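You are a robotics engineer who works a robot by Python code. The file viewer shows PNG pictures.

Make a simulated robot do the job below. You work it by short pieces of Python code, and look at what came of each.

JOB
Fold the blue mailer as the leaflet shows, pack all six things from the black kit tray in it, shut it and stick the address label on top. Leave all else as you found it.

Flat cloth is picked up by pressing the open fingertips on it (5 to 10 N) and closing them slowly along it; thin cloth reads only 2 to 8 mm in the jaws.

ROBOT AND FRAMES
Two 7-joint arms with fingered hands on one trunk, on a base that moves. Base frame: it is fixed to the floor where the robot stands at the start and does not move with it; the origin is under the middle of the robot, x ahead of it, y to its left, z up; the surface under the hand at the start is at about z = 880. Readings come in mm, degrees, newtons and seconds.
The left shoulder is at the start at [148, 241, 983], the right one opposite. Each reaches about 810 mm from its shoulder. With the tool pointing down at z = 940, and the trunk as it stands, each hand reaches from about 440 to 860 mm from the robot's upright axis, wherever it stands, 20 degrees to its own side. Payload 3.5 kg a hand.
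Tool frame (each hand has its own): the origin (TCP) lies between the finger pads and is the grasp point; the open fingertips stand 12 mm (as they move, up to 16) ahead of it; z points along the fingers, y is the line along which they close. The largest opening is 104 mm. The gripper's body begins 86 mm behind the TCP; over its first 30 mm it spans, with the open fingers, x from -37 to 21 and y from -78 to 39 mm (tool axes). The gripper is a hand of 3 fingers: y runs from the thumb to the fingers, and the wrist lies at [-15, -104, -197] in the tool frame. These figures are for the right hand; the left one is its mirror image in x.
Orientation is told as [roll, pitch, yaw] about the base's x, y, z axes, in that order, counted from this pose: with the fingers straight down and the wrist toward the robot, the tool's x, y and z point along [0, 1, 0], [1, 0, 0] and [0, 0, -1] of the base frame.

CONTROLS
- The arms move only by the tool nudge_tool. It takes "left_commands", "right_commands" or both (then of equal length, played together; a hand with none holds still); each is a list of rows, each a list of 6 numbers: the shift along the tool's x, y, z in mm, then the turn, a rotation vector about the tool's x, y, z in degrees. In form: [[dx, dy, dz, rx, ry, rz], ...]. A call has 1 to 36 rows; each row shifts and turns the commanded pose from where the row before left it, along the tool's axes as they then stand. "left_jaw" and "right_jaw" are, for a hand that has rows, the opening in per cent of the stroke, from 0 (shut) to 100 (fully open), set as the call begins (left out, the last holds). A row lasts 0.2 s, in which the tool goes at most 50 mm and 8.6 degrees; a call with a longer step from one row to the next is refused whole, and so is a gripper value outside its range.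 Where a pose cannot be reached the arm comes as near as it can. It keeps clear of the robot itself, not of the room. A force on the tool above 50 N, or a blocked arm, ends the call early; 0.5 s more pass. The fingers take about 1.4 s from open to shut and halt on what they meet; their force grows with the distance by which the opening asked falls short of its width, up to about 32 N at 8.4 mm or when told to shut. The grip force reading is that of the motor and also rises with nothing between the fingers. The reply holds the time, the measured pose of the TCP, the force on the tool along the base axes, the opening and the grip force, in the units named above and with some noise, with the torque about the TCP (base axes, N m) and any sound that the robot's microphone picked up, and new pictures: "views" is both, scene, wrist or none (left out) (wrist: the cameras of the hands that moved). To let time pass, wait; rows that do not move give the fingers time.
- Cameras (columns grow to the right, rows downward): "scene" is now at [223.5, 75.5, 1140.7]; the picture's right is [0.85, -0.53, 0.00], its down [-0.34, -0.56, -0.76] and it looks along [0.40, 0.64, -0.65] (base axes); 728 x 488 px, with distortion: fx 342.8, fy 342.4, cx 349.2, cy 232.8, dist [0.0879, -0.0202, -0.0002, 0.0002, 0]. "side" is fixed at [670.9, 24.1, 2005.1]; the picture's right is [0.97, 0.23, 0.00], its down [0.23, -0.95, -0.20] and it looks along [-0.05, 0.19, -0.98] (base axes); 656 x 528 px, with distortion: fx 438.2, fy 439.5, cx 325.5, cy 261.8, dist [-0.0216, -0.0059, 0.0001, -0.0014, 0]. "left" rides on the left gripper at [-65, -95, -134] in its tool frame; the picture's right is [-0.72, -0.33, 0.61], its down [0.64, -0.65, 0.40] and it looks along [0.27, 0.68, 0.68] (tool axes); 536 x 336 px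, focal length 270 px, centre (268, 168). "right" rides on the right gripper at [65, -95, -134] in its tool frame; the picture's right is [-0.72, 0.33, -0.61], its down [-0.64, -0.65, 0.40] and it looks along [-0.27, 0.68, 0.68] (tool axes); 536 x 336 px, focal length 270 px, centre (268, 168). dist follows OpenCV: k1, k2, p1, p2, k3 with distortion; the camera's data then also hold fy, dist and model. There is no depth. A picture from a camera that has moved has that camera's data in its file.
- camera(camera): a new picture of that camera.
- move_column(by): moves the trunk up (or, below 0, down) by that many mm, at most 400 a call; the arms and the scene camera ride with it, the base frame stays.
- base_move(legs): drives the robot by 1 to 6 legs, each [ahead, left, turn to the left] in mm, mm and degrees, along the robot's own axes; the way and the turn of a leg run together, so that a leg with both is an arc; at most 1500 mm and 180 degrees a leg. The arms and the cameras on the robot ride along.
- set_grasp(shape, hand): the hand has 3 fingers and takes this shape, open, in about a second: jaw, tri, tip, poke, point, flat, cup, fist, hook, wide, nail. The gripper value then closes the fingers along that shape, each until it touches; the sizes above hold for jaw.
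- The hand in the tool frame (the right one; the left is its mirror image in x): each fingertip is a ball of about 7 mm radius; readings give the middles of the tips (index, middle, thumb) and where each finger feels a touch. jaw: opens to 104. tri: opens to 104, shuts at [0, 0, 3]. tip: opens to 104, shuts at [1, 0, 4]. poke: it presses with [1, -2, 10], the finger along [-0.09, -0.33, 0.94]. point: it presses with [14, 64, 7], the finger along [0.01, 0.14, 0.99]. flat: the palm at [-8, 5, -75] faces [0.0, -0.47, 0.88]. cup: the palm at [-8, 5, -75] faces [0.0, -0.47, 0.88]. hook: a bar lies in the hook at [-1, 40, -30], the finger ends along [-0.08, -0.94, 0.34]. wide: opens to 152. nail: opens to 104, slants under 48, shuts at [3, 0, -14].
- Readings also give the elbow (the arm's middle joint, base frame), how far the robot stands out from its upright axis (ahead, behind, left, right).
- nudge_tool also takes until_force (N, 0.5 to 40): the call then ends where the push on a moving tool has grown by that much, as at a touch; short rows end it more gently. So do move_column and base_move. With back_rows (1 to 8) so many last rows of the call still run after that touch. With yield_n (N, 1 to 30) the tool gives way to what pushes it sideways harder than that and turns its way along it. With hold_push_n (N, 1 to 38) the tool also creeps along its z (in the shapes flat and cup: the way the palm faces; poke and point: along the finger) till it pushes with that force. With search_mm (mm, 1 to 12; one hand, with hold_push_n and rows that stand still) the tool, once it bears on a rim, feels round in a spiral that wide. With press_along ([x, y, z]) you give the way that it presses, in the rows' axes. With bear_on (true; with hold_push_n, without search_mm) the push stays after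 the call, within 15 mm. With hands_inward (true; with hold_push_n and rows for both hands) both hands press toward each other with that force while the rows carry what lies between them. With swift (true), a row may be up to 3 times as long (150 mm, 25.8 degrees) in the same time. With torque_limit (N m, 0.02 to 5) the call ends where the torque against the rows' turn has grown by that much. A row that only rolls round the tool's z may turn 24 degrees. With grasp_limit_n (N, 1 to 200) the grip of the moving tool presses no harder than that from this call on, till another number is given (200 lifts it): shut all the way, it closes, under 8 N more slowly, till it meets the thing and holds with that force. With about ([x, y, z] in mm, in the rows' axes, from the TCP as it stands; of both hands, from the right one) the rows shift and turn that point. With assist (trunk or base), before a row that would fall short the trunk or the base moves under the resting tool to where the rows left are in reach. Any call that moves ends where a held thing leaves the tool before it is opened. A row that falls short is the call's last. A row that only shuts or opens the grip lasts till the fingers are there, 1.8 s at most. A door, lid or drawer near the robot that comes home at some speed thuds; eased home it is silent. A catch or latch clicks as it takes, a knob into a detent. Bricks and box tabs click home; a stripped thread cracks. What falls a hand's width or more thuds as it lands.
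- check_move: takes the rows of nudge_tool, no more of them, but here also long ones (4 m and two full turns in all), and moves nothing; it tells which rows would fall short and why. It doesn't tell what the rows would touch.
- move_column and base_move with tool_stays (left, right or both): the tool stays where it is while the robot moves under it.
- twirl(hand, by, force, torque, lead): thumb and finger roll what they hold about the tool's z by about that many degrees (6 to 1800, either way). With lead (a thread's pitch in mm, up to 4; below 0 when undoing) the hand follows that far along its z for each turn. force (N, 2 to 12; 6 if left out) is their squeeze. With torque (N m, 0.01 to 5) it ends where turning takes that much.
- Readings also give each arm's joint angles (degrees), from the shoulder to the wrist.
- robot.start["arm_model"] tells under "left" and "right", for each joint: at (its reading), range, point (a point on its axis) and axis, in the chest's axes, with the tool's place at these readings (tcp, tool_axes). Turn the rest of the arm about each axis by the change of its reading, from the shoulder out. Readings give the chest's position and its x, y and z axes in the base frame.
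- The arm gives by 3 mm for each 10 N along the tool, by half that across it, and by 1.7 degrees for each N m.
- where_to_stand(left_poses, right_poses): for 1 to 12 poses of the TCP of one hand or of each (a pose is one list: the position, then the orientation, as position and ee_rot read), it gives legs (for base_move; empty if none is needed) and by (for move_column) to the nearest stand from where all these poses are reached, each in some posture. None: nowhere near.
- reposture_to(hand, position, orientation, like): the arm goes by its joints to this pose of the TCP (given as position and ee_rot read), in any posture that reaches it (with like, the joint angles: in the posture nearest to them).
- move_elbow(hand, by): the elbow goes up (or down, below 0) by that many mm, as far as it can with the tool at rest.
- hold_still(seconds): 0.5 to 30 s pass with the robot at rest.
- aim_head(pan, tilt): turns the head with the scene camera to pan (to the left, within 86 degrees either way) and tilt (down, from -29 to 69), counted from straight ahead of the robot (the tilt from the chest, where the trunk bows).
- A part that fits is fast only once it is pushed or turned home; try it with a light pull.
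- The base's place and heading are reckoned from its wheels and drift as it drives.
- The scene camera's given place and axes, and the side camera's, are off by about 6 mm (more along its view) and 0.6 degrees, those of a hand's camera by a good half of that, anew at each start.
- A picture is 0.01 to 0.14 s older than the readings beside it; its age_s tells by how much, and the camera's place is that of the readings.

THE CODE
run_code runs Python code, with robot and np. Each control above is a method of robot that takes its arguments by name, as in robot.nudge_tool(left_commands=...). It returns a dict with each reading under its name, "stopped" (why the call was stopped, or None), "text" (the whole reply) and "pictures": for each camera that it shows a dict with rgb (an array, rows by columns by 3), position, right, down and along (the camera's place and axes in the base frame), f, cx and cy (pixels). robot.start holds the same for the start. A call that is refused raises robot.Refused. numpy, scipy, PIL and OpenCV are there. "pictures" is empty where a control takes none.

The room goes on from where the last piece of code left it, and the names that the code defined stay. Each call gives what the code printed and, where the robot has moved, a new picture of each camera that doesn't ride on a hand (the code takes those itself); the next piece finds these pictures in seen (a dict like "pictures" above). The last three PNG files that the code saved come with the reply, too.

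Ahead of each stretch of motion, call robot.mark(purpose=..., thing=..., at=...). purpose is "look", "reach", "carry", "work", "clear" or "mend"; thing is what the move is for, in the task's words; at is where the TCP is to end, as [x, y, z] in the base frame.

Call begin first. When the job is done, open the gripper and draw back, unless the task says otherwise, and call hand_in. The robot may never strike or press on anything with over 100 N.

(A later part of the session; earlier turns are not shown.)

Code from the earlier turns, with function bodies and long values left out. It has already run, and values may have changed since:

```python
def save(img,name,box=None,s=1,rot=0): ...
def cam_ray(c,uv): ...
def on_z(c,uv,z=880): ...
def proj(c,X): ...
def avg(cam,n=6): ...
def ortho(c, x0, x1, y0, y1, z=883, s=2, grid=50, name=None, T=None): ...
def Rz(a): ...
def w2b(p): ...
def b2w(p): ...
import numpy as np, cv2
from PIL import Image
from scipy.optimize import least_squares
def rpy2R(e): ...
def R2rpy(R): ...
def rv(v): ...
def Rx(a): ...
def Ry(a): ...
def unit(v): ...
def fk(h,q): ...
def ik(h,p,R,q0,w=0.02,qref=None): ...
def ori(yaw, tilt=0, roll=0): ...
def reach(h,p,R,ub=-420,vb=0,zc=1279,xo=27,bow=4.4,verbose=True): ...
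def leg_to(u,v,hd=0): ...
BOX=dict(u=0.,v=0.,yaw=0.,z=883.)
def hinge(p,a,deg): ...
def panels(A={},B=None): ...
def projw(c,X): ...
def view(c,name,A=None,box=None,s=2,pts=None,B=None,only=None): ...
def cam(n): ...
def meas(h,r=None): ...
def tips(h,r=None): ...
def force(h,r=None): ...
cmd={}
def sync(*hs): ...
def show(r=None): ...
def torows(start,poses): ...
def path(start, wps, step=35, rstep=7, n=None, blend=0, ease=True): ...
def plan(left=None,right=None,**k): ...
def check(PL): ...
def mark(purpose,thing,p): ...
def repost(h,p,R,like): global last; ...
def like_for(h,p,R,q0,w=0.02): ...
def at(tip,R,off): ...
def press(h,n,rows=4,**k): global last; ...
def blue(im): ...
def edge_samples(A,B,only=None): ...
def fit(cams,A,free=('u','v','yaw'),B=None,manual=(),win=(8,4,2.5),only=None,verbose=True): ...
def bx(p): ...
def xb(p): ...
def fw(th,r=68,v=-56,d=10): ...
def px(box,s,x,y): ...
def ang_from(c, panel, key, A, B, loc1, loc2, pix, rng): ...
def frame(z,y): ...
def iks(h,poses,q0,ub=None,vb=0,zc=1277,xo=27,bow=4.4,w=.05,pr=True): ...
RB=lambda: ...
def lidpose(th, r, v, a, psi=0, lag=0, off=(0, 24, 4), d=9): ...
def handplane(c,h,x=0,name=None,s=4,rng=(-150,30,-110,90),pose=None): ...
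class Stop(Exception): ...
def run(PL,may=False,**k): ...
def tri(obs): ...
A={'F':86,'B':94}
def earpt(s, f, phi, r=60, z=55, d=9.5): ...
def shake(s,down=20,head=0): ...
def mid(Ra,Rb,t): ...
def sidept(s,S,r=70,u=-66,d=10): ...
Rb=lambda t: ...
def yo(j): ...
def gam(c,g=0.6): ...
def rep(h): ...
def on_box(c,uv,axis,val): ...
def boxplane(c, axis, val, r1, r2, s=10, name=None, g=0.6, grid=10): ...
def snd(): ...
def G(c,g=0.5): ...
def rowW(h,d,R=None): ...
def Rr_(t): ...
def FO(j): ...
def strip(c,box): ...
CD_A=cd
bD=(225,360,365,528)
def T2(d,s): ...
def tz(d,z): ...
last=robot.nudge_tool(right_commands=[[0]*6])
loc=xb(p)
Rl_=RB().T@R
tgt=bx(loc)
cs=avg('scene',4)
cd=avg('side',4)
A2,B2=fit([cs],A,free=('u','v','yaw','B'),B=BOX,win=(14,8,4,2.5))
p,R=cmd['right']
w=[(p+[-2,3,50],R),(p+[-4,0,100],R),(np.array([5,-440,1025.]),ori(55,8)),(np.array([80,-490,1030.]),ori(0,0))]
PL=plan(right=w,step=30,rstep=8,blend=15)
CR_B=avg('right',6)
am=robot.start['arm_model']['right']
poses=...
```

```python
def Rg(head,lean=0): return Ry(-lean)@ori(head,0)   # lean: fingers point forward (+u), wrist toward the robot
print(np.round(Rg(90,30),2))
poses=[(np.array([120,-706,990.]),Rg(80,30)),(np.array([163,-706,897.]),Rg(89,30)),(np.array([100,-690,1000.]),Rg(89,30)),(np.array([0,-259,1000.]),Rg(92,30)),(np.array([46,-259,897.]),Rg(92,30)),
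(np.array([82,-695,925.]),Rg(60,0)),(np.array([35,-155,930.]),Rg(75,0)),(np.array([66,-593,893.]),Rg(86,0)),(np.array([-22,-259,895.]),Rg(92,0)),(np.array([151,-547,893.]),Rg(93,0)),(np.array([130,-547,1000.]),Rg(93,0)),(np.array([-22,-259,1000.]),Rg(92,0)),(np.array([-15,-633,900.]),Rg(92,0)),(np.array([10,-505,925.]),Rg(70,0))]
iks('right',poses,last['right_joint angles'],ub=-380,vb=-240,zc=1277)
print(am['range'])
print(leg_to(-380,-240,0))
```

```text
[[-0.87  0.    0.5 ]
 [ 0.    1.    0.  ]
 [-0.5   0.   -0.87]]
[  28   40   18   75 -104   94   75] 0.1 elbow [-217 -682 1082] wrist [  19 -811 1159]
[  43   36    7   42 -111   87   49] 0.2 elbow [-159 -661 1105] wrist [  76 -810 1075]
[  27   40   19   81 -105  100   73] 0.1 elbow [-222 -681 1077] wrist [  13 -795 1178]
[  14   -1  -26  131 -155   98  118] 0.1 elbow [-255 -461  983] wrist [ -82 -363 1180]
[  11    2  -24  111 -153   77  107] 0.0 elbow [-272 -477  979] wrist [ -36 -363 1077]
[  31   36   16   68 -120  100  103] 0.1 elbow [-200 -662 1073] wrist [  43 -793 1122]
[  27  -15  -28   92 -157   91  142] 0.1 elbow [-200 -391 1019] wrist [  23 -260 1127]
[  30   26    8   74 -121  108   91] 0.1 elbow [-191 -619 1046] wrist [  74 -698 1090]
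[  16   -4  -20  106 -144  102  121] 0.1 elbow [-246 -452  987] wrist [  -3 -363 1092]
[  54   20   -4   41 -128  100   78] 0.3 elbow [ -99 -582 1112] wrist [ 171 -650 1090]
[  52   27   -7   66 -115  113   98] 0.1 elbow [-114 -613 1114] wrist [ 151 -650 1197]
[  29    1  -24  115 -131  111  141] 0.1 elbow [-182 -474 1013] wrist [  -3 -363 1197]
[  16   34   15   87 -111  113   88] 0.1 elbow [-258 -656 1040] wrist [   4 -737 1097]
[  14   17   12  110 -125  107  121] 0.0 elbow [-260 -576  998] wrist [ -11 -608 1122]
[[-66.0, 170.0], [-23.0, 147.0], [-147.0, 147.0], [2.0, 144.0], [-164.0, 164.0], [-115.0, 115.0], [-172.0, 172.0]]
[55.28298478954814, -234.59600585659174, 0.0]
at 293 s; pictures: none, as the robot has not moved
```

```python
mark('reach','red coolant sensor box',np.array([135,-725,1030.]))
last=robot.base_move(legs=[leg_to(-380,-240,0)]); show()
last=robot.aim_head(pan=-20,tilt=52); sync('left','right')
cs=avg('scene',8); cd=avg('side',6); cr=avg('right',6)
A2,B2=fit([cs],A,free=('u','v','yaw','B'),B=BOX,win=(14,8,4,2.5)); view(cs,'a.png',A2,s=2,B=B2)
A3,B3=fit([cd],A,free=('u','v','yaw','B'),B=BOX,win=(8,4,2.5))
save(G(cr,.8),'b.png',s=2)
print(last['robot x, y, heading'])
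```

```text
t 295.4 stopped: None
  l [ -39.8   60.4 1021.8] rpy [  0.4 -25.1 -45.2] F [0.9 0.7 0.1] w 54.0 g 0.1 q [60, 102, -89, 132, -13, 10, 79] tips [[-21, 33, 1033], [-10, 45, 1034], [-61, 83, 1003]]
  r [ 135.1 -719.1 1030.4] rpy [-0.2  0.   0.5] F [ 0.  -0.2 -0.4] w 49.3 g 0.1 q [30, 43, 10, 90, -136, 86, 173] tips [[167, -713, 1026], [168, -730, 1026], [101, -719, 1027]]
fit {'u': -2.2, 'v': -214.6, 'yaw': 1.7, 'B': 85.9} n [193] med 0.9
fit {'u': -1.9, 'v': -224.5, 'yaw': 1.3, 'B': 85.1} n [342] med 0.43
[78.4, -45.9, 25.0]
at 297 s; pictures: scene, side, a.png, b.png
```

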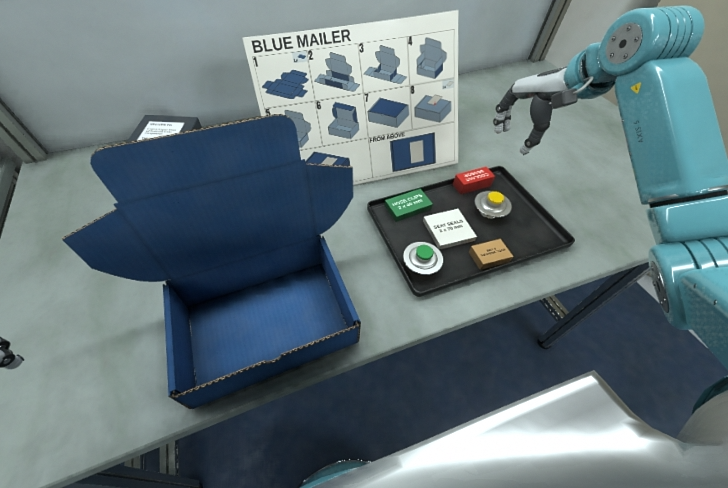

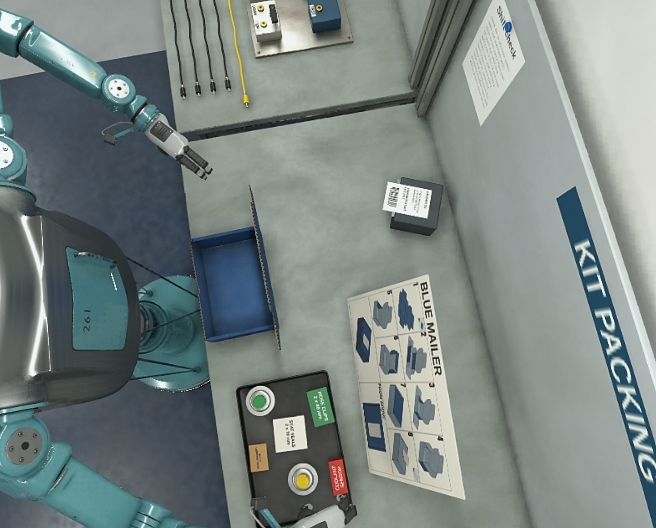

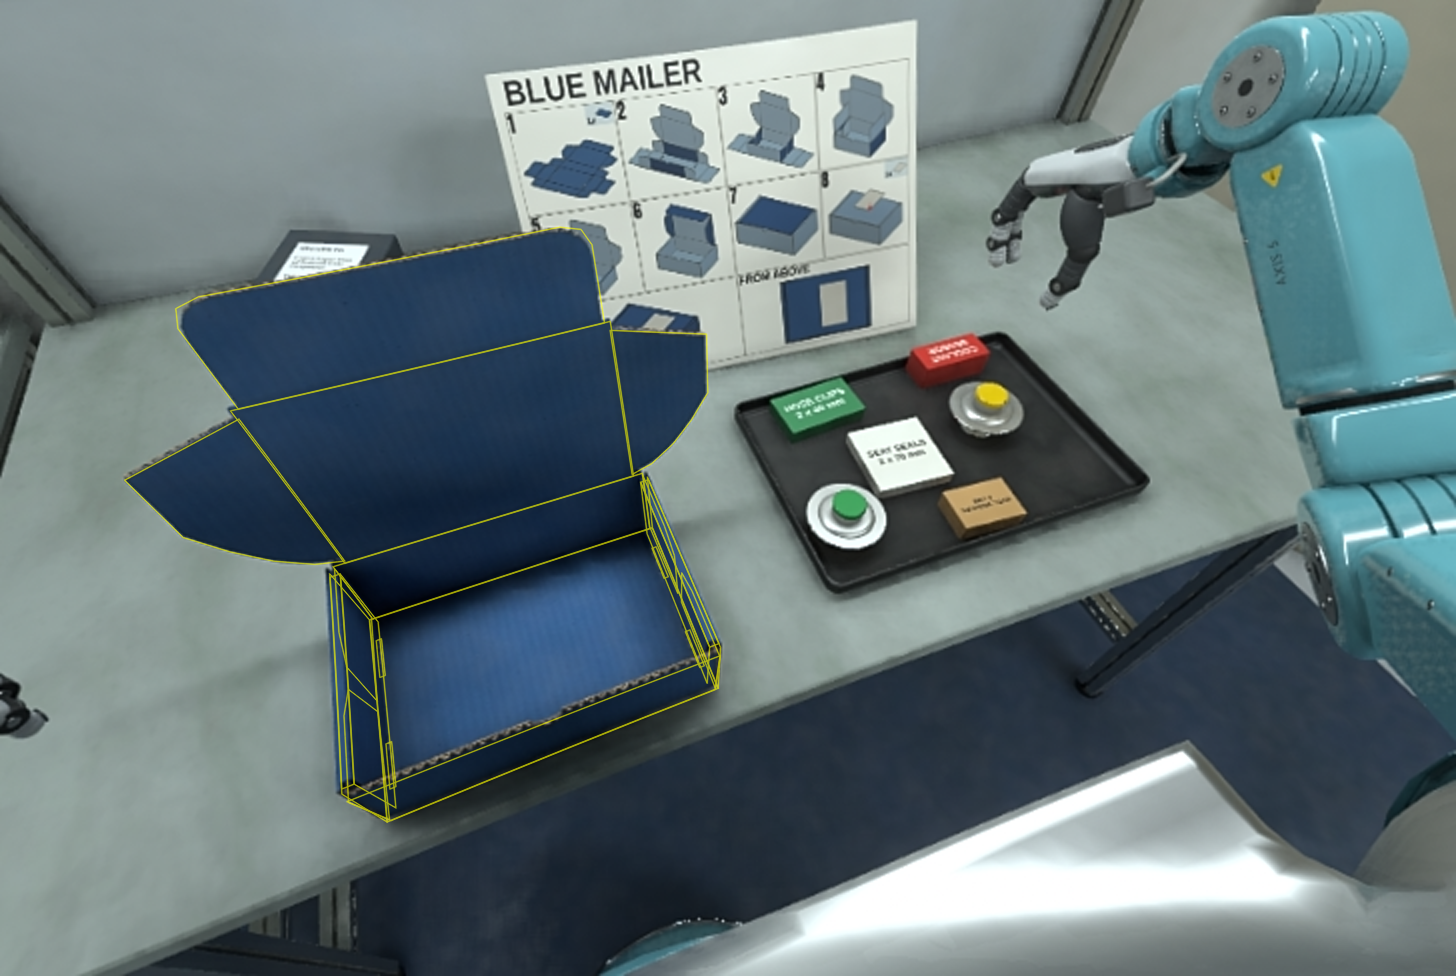

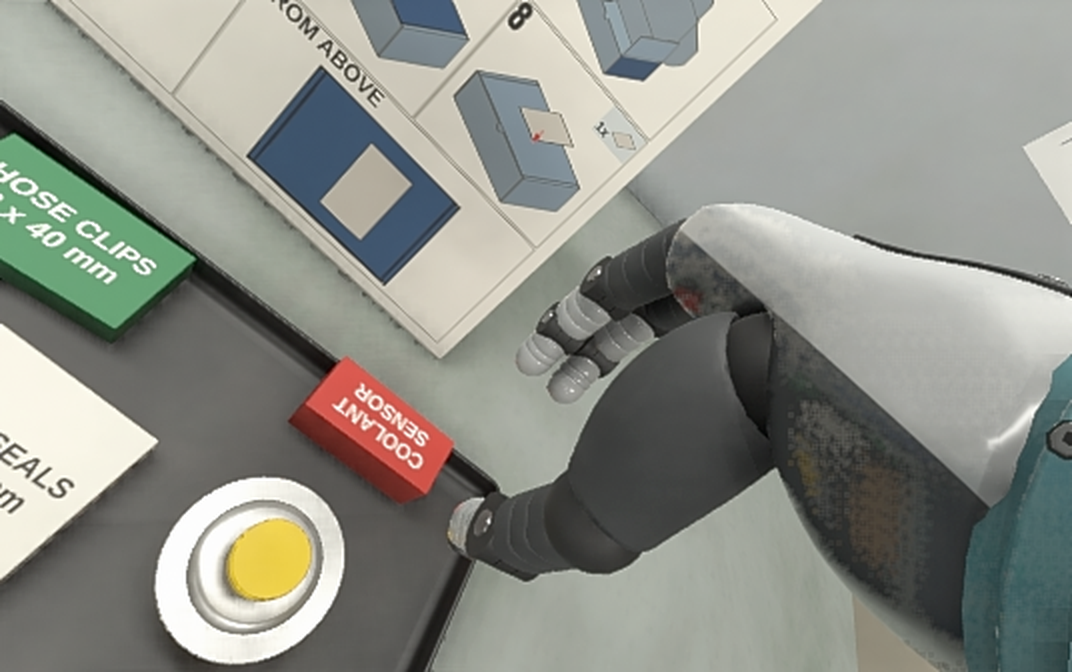

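```python
CS_C=cs; CR_C=cr; CD_C=cd
bS=(360,155,540,295); save(G(cs,.8),'a.png',box=bS,s=8)
bR=(0,50,240,336); save(G(cr,.8),'b.png',box=bR,s=4)
bL=(110,20,240,150); save(G(cr,.8),'c.png',box=bL,s=8)
```

```text
at 297 s; pictures: a.png, b.png, c.png
```

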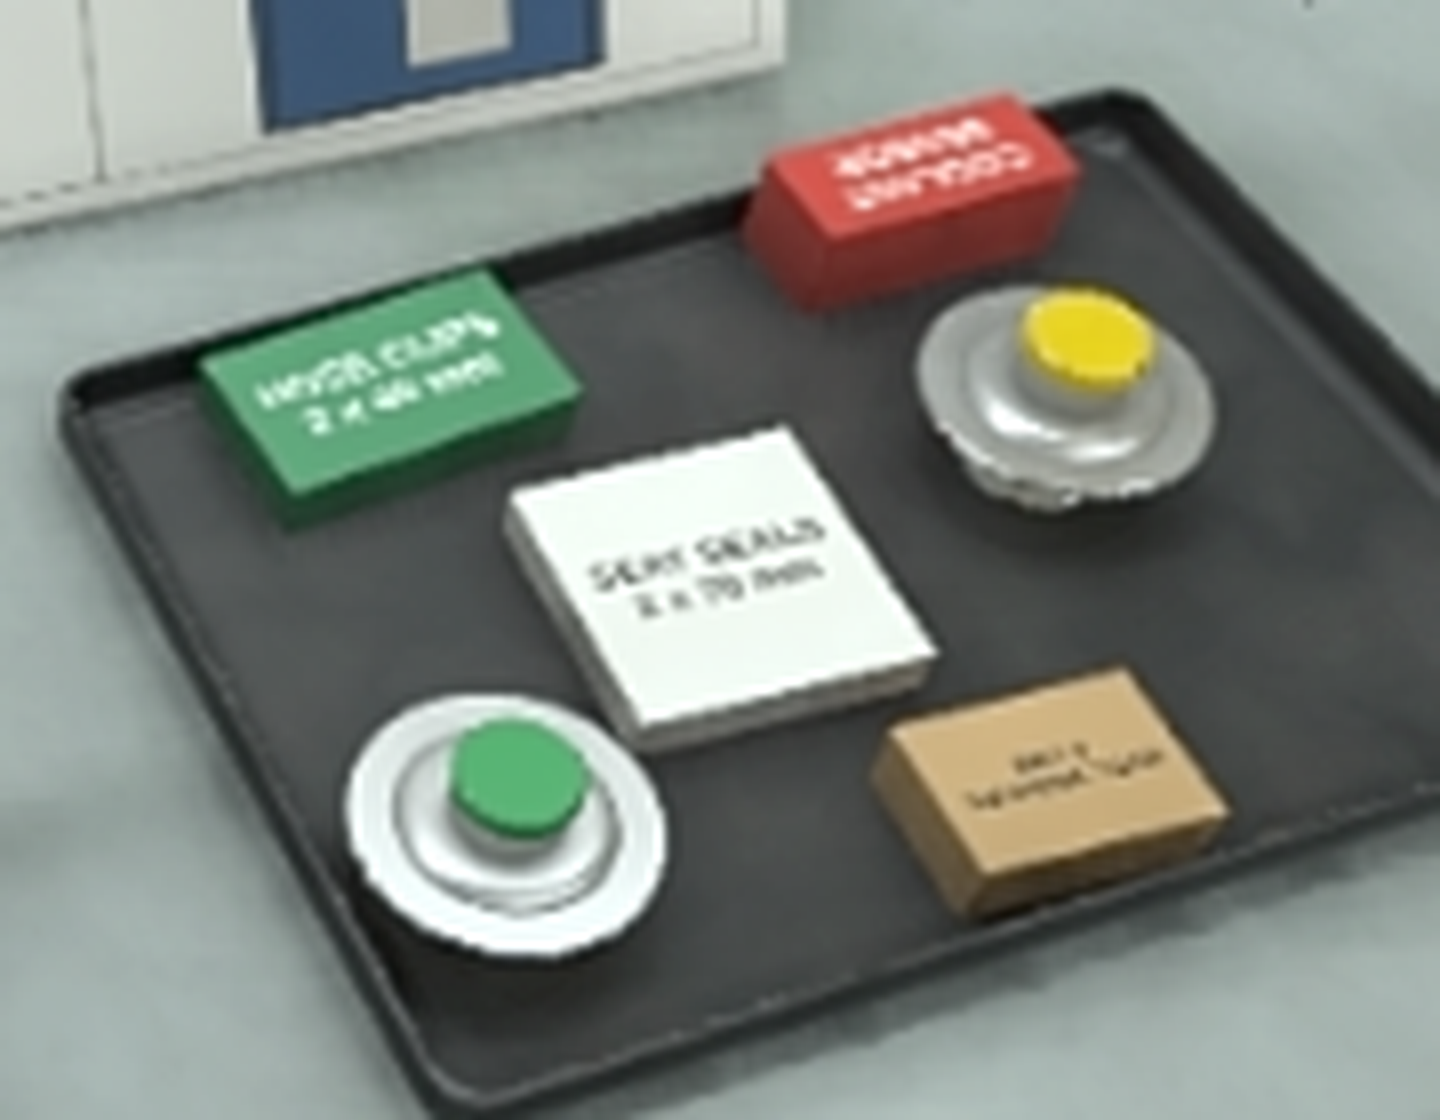

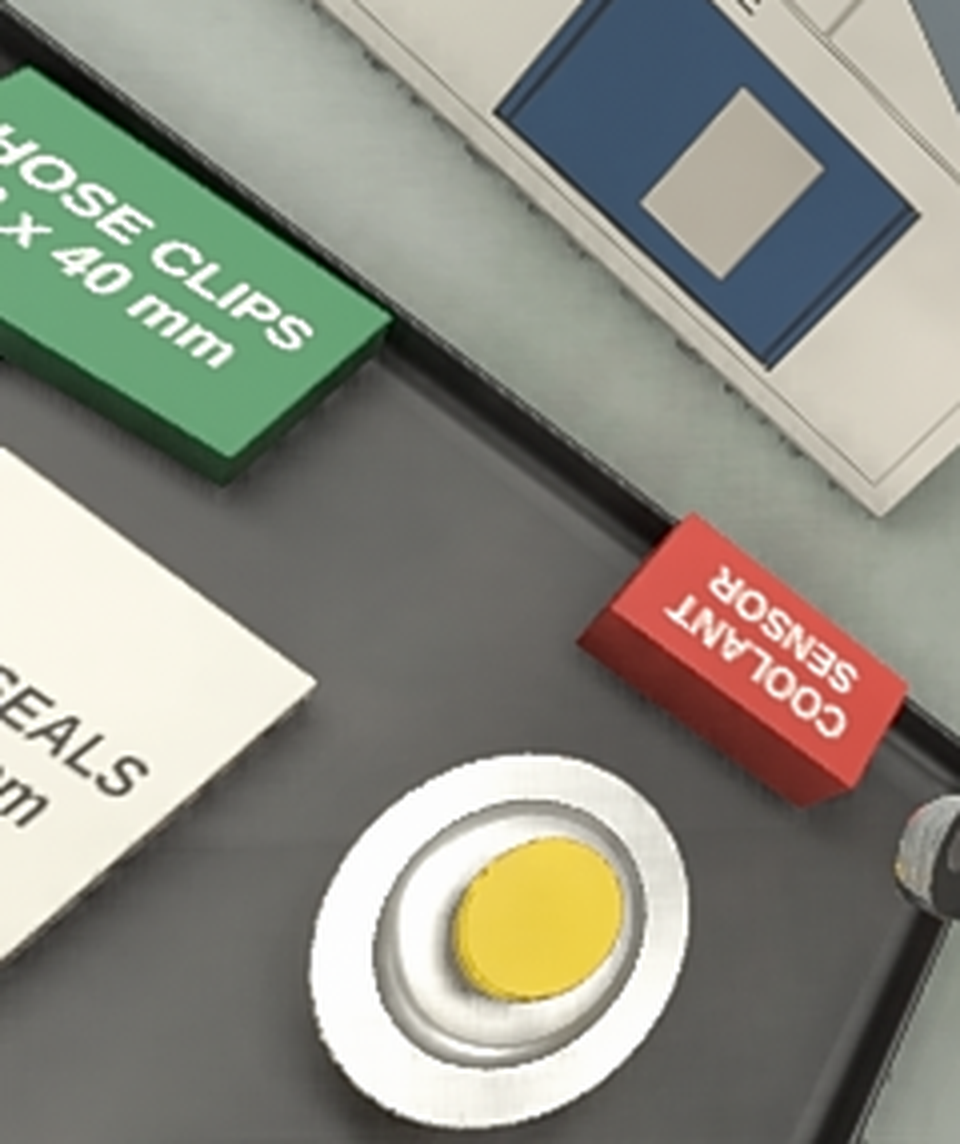

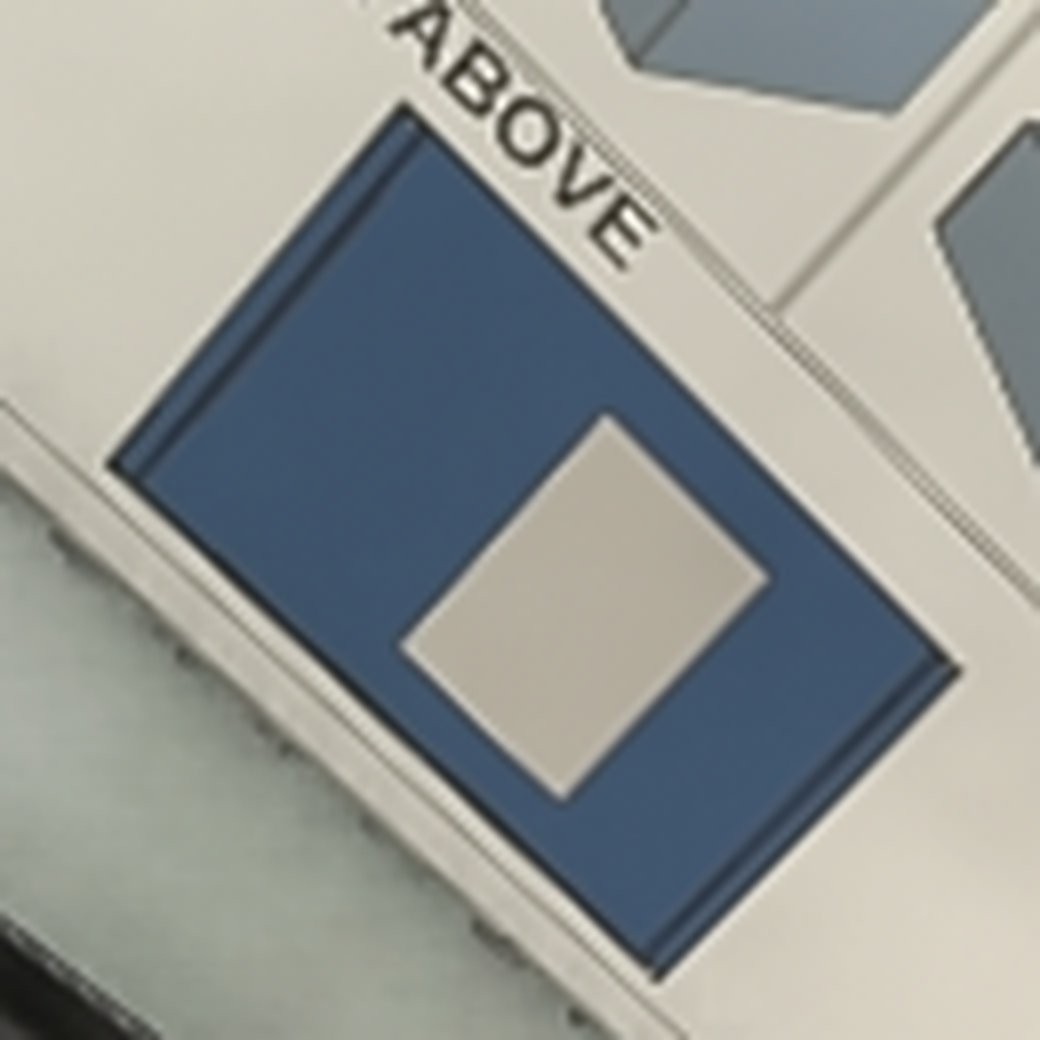

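```python
import cv2
H=cv2.getPerspectiveTransform(np.float32([[404,100],[962,671],[656,982],[106,463]]),np.float32([[82.5,126],[82.5,-126],[-82.5,-126],[-82.5,126]]))
lab=cv2.perspectiveTransform(np.float32([[[605,410],[772,578],[562,803],[397,646]]]),H)[0]; print('label',np.round(lab,1),lab.mean(0))
print('lid',cv2.perspectiveTransform(np.float32([[[427,135],[935,657],[650,962],[143,483]]]),H)[0])
S=lambda x,y:px(bS,8,x,y); Rr2=lambda x,y:px(bR,4,x,y); D=lambda x,y:px(bD,7,x,y)
obs={'g2':((199,357),(27,65),(710,187)),'g3':((487,267),(393,318),(770,432)),'g4':((583,389),(229,458),(630,472)),
'w3':((785,425),(318,683),(581,619)),'r1':((831,237),(613,608),(723,713)),'r2':((770,156),(692,512),(825,692)),'r3':((1016,92),(908,687),(862,929)),'r4':((1082,168),(853,786),(764,951)),
'ycap':((1087,335),(539,917),(543,851)),'ydisc':((1065,392),(500,941),(547,833))}
for k,(s,r,d) in obs.items():
    print(k,np.round(tri([(CS_C,S(*s)),(CR_C,Rr2(*r))]),1),np.round(tri([(CS_C,S(*s)),(CD_A,D(*d))]),1),np.round(tri([(CR_C,Rr2(*r)),(CD_A,D(*d))]),1))
# heights from upright edges in the head picture, floor at 883
def hgt(c,top,bot,z0=883):
    b=on_z(c,bot,z0)[0]
    f=lambda h:(proj(c,np.array([b+[0,0,h[0]]]))[0]-np.array(top))
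    return round(least_squares(f,[10.]).x[0],1),np.round(b2w(b),1)
print('green',hgt(CS_C,S(297,497),S(288,533)),'white',hgt(CS_C,S(640,727),S(636,757)),hgt(CS_C,S(938,655),S(928,686)),'red',hgt(CS_C,S(831,237),S(808,314)),'brown',hgt(CS_C,S(987,875),S(968,917)),hgt(CS_C,S(889,722),S(870,773)))
print('hand: red',hgt(CR_C,Rr2(613,608),Rr2(578,642)),hgt(CR_C,Rr2(853,786),Rr2(800,808)),'green',hgt(CR_C,Rr2(229,458),Rr2(222,488)))
```

```text
label [[ 57.1  17.7]
 [ 57.3 -58.7]
 [-57.  -59. ]
 [-57.2  17.2]] [  0.04502678 -20.70066   ]
lid [[  79.805855  114.127106]
 [  79.08033  -116.16004 ]
 [ -78.36269  -119.48995 ]
 [ -78.45756   113.08337 ]]
g2 [ 182.6 -496.9  901.7] [ 173.2 -500.6  909.6] [ 171.3 -507.6  920.9]
g3 [ 187.6 -582.2  902.1] [ 177.9 -584.4  909.4] [ 174.8 -588.3  926. ]
g4 [ 139.  -585.4  901.6] [ 129.2 -587.3  910.3] [ 127.5 -591.9  930.4]
w3 [ 113.5 -629.9  897.6] [ 104.1 -631.4  906.1] [ 102.8 -632.7  935.8]
r1 [ 157.5 -664.9  912.4] [ 146.4 -665.8  921.7] [ 142.3 -665.1  947.8]
r2 [ 189.  -664.4  914.5] [ 180.3 -667.1  920.3] [ 175.7 -666.   940.4]
r3 [ 186.7 -737.   916.6] [ 178.3 -740.5  921.8] [ 174.2 -735.5  940.2]
r4 [ 156.1 -737.8  914.8] [ 146.  -740.1  922.2] [ 142.3 -733.5  946.9]
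ycap [  91.9 -690.8  929.9] [  82.2 -692.1  938.2] [  81.1 -684.7  983.8]
ydisc [  88.9 -689.8  912.5] [  82.  -692.8  918. ] [  80.7 -685.6  960.6]
green (np.float64(14.4), array([ 133.3, -502.4,  883. ])) white (np.float64(11.4), array([  41.2, -551.7,  883. ])) (np.float64(11.7), array([  36.6, -628.2,  883. ])) red (np.float64(28.1), array([ 157.1, -666.9,  883. ])) brown (np.float64(16.8), array([ -23.5, -600.5,  883. ])) (np.float64(19.8), array([  18.7, -601.3,  883. ]))
hand: red (np.float64(27.2), array([ 159.1, -664.8,  883. ])) (np.float64(30.0), array([ 157.9, -737.8,  883. ])) green (np.float64(16.3), array([ 140.2, -584.5,  883. ]))
at 297 s; pictures: none, as the robot has not moved
```

```python
BOX.update(u=-2.5,v=-217.,yaw=1.6)
RED=np.array([168.,-701.3,902]); Rred=Rg(88.7,30)
w=[(np.array([125,-705,1000.]),Rg(55,22)),(RED-Rred[:,2]*48,Rred)]
PL=plan(right=w,step=20,rstep=8,blend=10)
mark('reach','red coolant sensor box',RED)
if check(PL): run(PL,rj=90)
cr=avg('right',4); cs=avg('scene',3)
def cub(c,ang,L,W_,z0,z1):
    P=[]
    for z in (z0,z1):
        for a,b in ((1,1),(1,-1),(-1,-1),(-1,1)): P.append(np.array([c[0],c[1],0])+Rz(ang)@np.array([a*L/2,b*W_/2,z]))
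    return np.array(P)
from PIL import ImageDraw
def draw(c,name,cubs=(),pts=(),box=None,s=2,g=.8):
    box=box or (0,0,c['rgb'].shape[1],c['rgb'].shape[0])
    im=Image.fromarray(G(c,g)).crop(box); im=im.resize((im.width*s,im.height*s),Image.LANCZOS); d=ImageDraw.Draw(im)
    f=lambda P:[tuple((q-np.array(box[:2])+.5)*s-.5) for q in proj(c,np.array([w2b(p) for p in P]))]
    for P in cubs:
        q=f(P)
        for i in range(4):
            for a,b in ((i,(i+1)%4),(4+i,4+(i+1)%4),(i,i+4)): d.line([q[a],q[b]],fill=(0,255,255))
    if len(pts):
        for x,y in f(pts): d.ellipse([x-3,y-3,x+3,y+3],outline=(255,0,255))
    im.save(name)
ITEM={'red':cub((172.6,-701.3),88.7,73,31,885,913),'green':cub((160.6,-541.7),93.5,84,49,885,900),'white':cub((77.3,-590.8),86.4,76.5,76.5,885,897),'brown':cub((-3.5,-629.5),88,57,42,885,904)}
draw(cr,'a.png',ITEM.values(),[(91,-690.5,929)]); draw(cs,'b.png',ITEM.values(),list(tips('right'))+[(91,-690.5,929)],box=(360,125,560,295),s=6)
```

```text
check(14 rows): every row is in reach
t 299.8 stopped: None
  l [ -39.6   59.7 1021.4] rpy [  0.3 -25.  -45.1] F [-0.3  0.8 -0.1] w 54.0 g 0.1 q [60, 102, -89, 132, -13, 10, 79] tips [[-21, 33, 1033], [-9, 45, 1034], [-61, 82, 1003]]
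  r [ 144.  -700.2  944. ] rpy [-30.1  -0.8  89. ] F [-0.7 -0.2 -0.9] w 95.6 g 0.1 q [35, 44, 2, 58, -98, 86, 60] tips [[141, -646, 937], [156, -646, 947], [144, -754, 941]]
  > right joints allow a turn about the tool's z of: [110.0, -190.0]
at 300 s; pictures: scene, side, a.png, b.png
```

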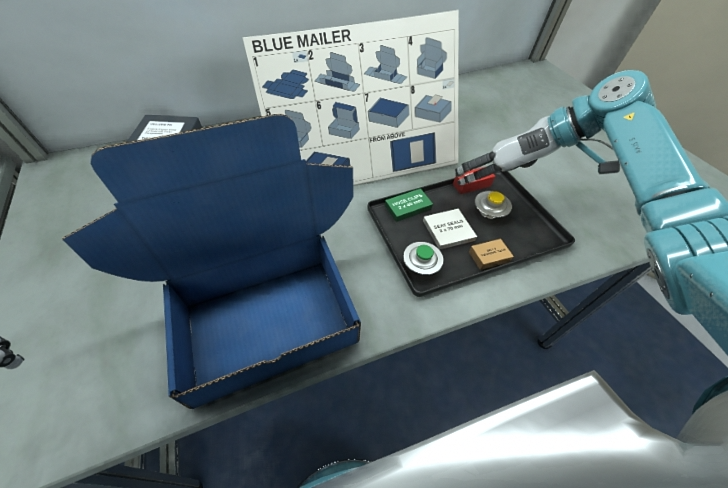

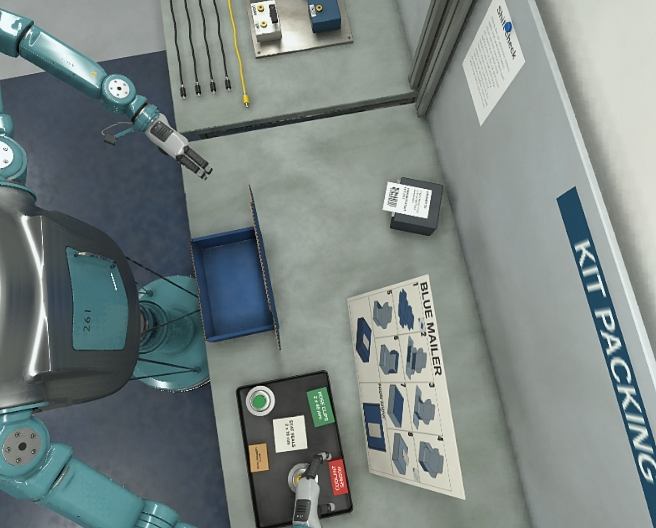

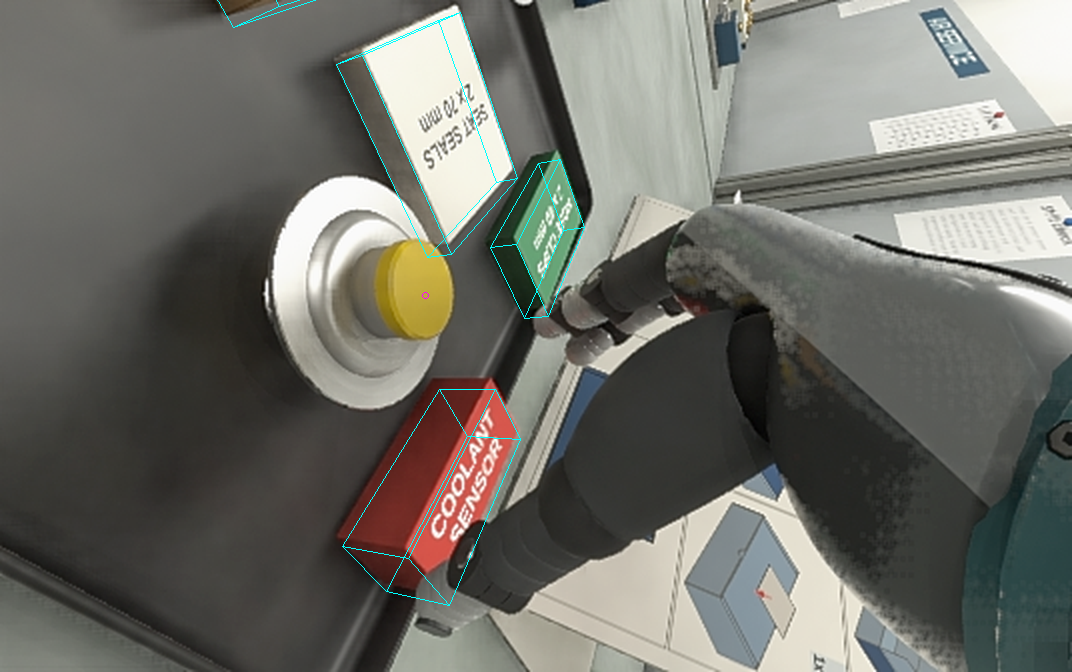

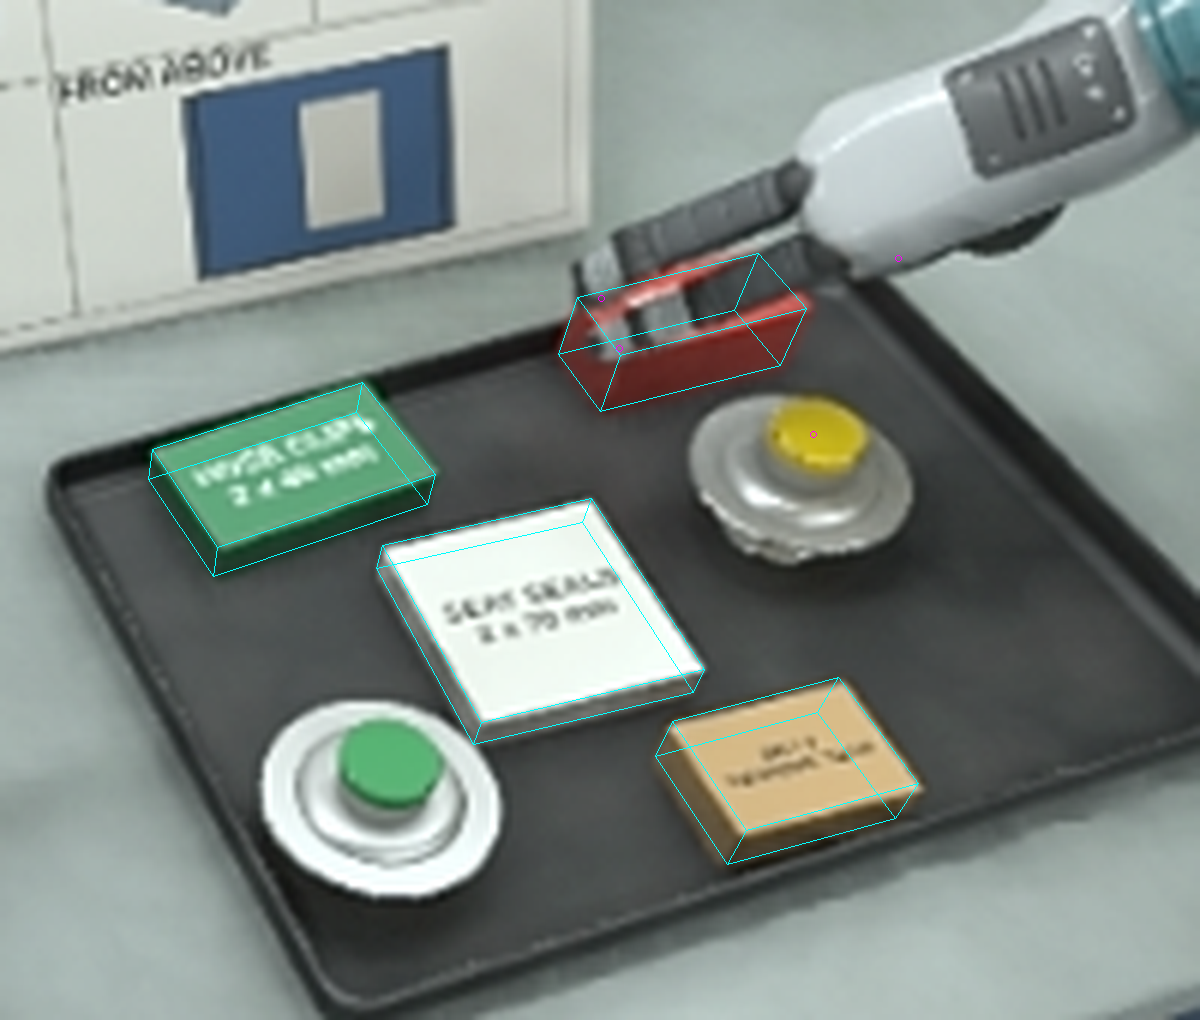

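```python
def heard(): return [l for l in last['text'].split('\n') if l.startswith('heard')]
def grip(h,lim=12,rows=1):
    global last
    last=robot.nudge_tool(**{h+'_commands':[[0]*6]*rows,h+'_jaw':0},grasp_limit_n=lim)
    print('grip',np.round(meas(h)[0],1),np.round(force(h),1),'w',last[h+'_gripper_width'],'g',last[h+'_grasp_force'],last.get(h+'_touch'),heard())
RED=np.array([165.5,-700.5,902])
run(plan(right=[(RED,Rred)],step=14),rj=86,quiet=True); print(np.round(force('right'),1),last.get('right_touch'))
grip('right',12)
Rp=Rg(90+BOX['yaw'],30)
w=[(RED+[-8,0,35],Rred),(np.array([105,-650,985.]),Rred),(np.array([30,-490,1003.]),Rp),(bx([28,-60,118]),Rp),(bx([36,-38,85]),Rp)]
PL=plan(right=w,step=36,rstep=7,blend=25)
mark('carry','red coolant sensor box',bx([38,-38,18]))
if last['right_gripper_width']>60 and check(PL): run(PL)
cr=avg('right',3); cs=avg('scene',3)
view(cr,'a.png',A,s=2,B=BOX); view(cs,'b.png',A,box=(140,180,420,420),s=4,B=dict(BOX,v=BOX['v']+2))
```

```text
[ 0.3 -0.9 -0.9] None
grip [ 164.5 -700.8  901.7] [-0.2 -0.  -0.1] w 71.5 g 12.4 [[6.2, 37.2, 4.5], [-11.0, 37.1, 4.8], [0.2, -38.0, 2.9]] []
check(18 rows): every row is in reach
t 306.4 stopped: None
  l [ -39.6   59.7 1021.5] rpy [  0.3 -25.  -45.2] F [ 0.2 -0.6 -0.7] w 54.0 g 0.1 q [59, 102, -89, 132, -13, 10, 79] tips [[-21, 33, 1033], [-9, 45, 1034], [-61, 82, 1003]]
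  r [  37.3 -251.8  970.4] rpy [-30.    1.2  91.2] F [-0.6  0.6 -0.5] w 71.3 g 12.3 q [23, 13, -35, 121, -148, 82, 128] tips [[33, -211, 963], [48, -210, 972], [39, -294, 969]]
  > right_touch: [[6.1, 37.7, 4.1], [-10.9, 37.0, 3.5], [0.6, -38.3, 3.2]]
  > right joints allow a turn about the tool's z of: [20.0, -280.0]
at 306 s; pictures: scene, side, a.png, b.png
```

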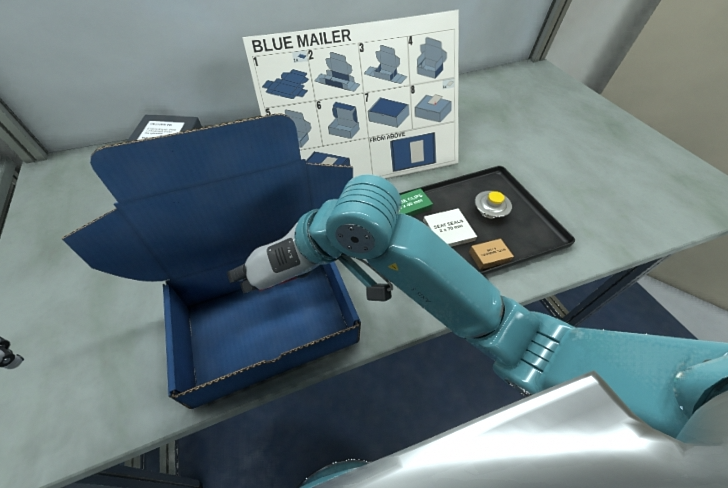

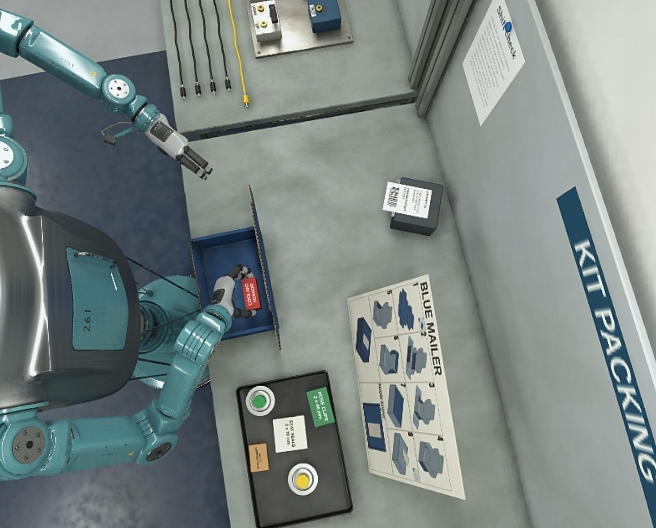

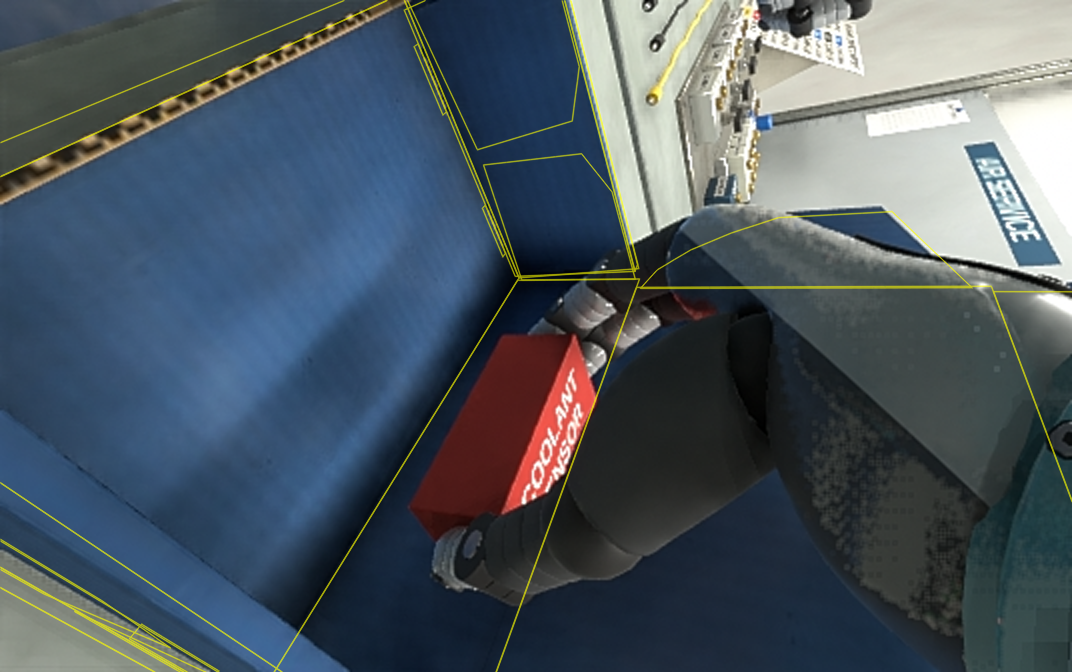

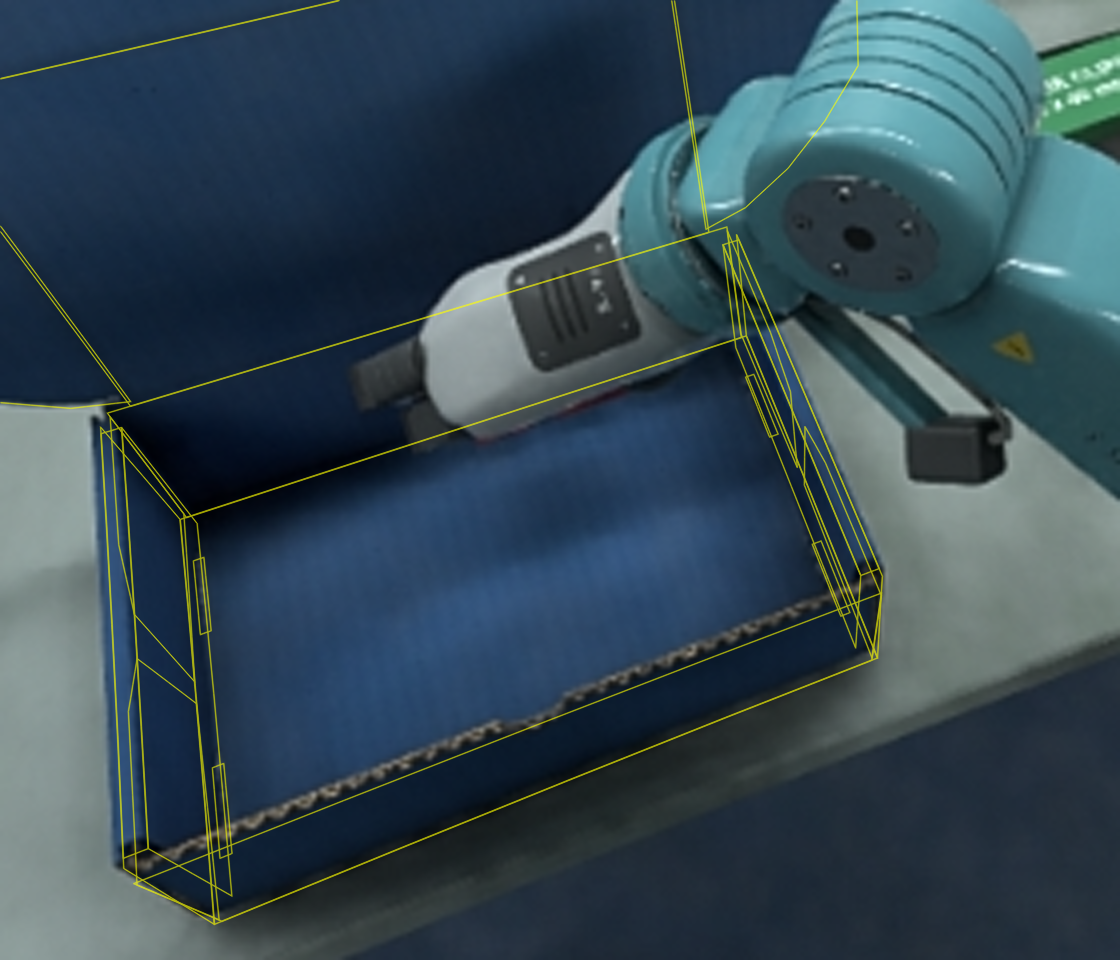

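```python
BOX.update(v=-214.5); A.update(F=89.5)
def setdown(p,R,pre=7,over=3,f=2.5,step=22):
    run(plan(right=[(p+[0,0,pre],R)],step=step),quiet=True)
    r=run(plan(right=[(p-[0,0,over],R)],step=3.4,ease=False),quiet=True,until_force=f)
    print('down',r['stopped'],np.round(xb(meas('right')[0]),1),np.round(force('right'),1),heard())
    sync('right')
setdown(bx([44,-38,17]),Rp)
p,R=cmd['right']
mark('clear','red coolant sensor box',p+[-10,0,95])
run(plan(right=[(p+[0,0,1],R)],n=2,ease=False),rj=80,quiet=True); rep('right')
YEL=np.array([89.,-689.5,925.5]); Ry_=Rg(62,0)
w=[(p+[-8,0,45],R),(p+[-18,-10,105],Rg(90,24)),(np.array([15,-470,1005.]),Rg(80,12)),(np.array([80,-670,990.]),Ry_),(YEL+[0,0,38],Ry_)]
PL=plan(right=w,step=38,rstep=7,blend=25)
mark('reach','thermostat with the yellow cap',YEL)
if check(PL): run(PL)
cr=avg('right',3); cs=avg('scene',3)
draw(cr,'a.png',list(ITEM.values())[1:],[(89,-689.5,929),(89,-689.5,911)]); view(cs,'b.png',A,box=(140,140,600,420),s=3,B=dict(BOX,v=BOX['v']))
```

```text
down stopped in row 3 (right hand): the force on the tool changed by as much as was asked; the commanded pose now lies on the row's line, as far along as the tool got [ 44.7 -36.5  19.4] [ 0.  -0.4  1.5] []
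[[42.0, 12.0, 11.0], [57.0, 13.0, 19.0], [47.0, -86.0, 16.0]] [ 0.2 -0.3  0.3] w 82.4 g 0.1 []
check(18 rows): every row is in reach
t 315.2 stopped: None
  l [ -39.6   59.7 1021.5] rpy [  0.3 -25.1 -45.2] F [-0.1  0.9 -0.1] w 54.0 g 0.1 q [60, 102, -89, 132, -13, 10, 79] tips [[-21, 33, 1033], [-9, 45, 1034], [-61, 82, 1003]]
  r [  88.9 -690.5  959.5] rpy [ 0.4 -0.3 61.9] F [-0.6 -0.3  0.2] w 82.4 g 0.0 q [34, 46, 1, 67, -104, 95, 107] tips [[107, -645, 956], [122, -652, 956], [66, -735, 956]]
  > right joints allow a turn about the tool's z of: [70.0, -50.0]
at 315 s; pictures: scene, side, a.png, b.png
```

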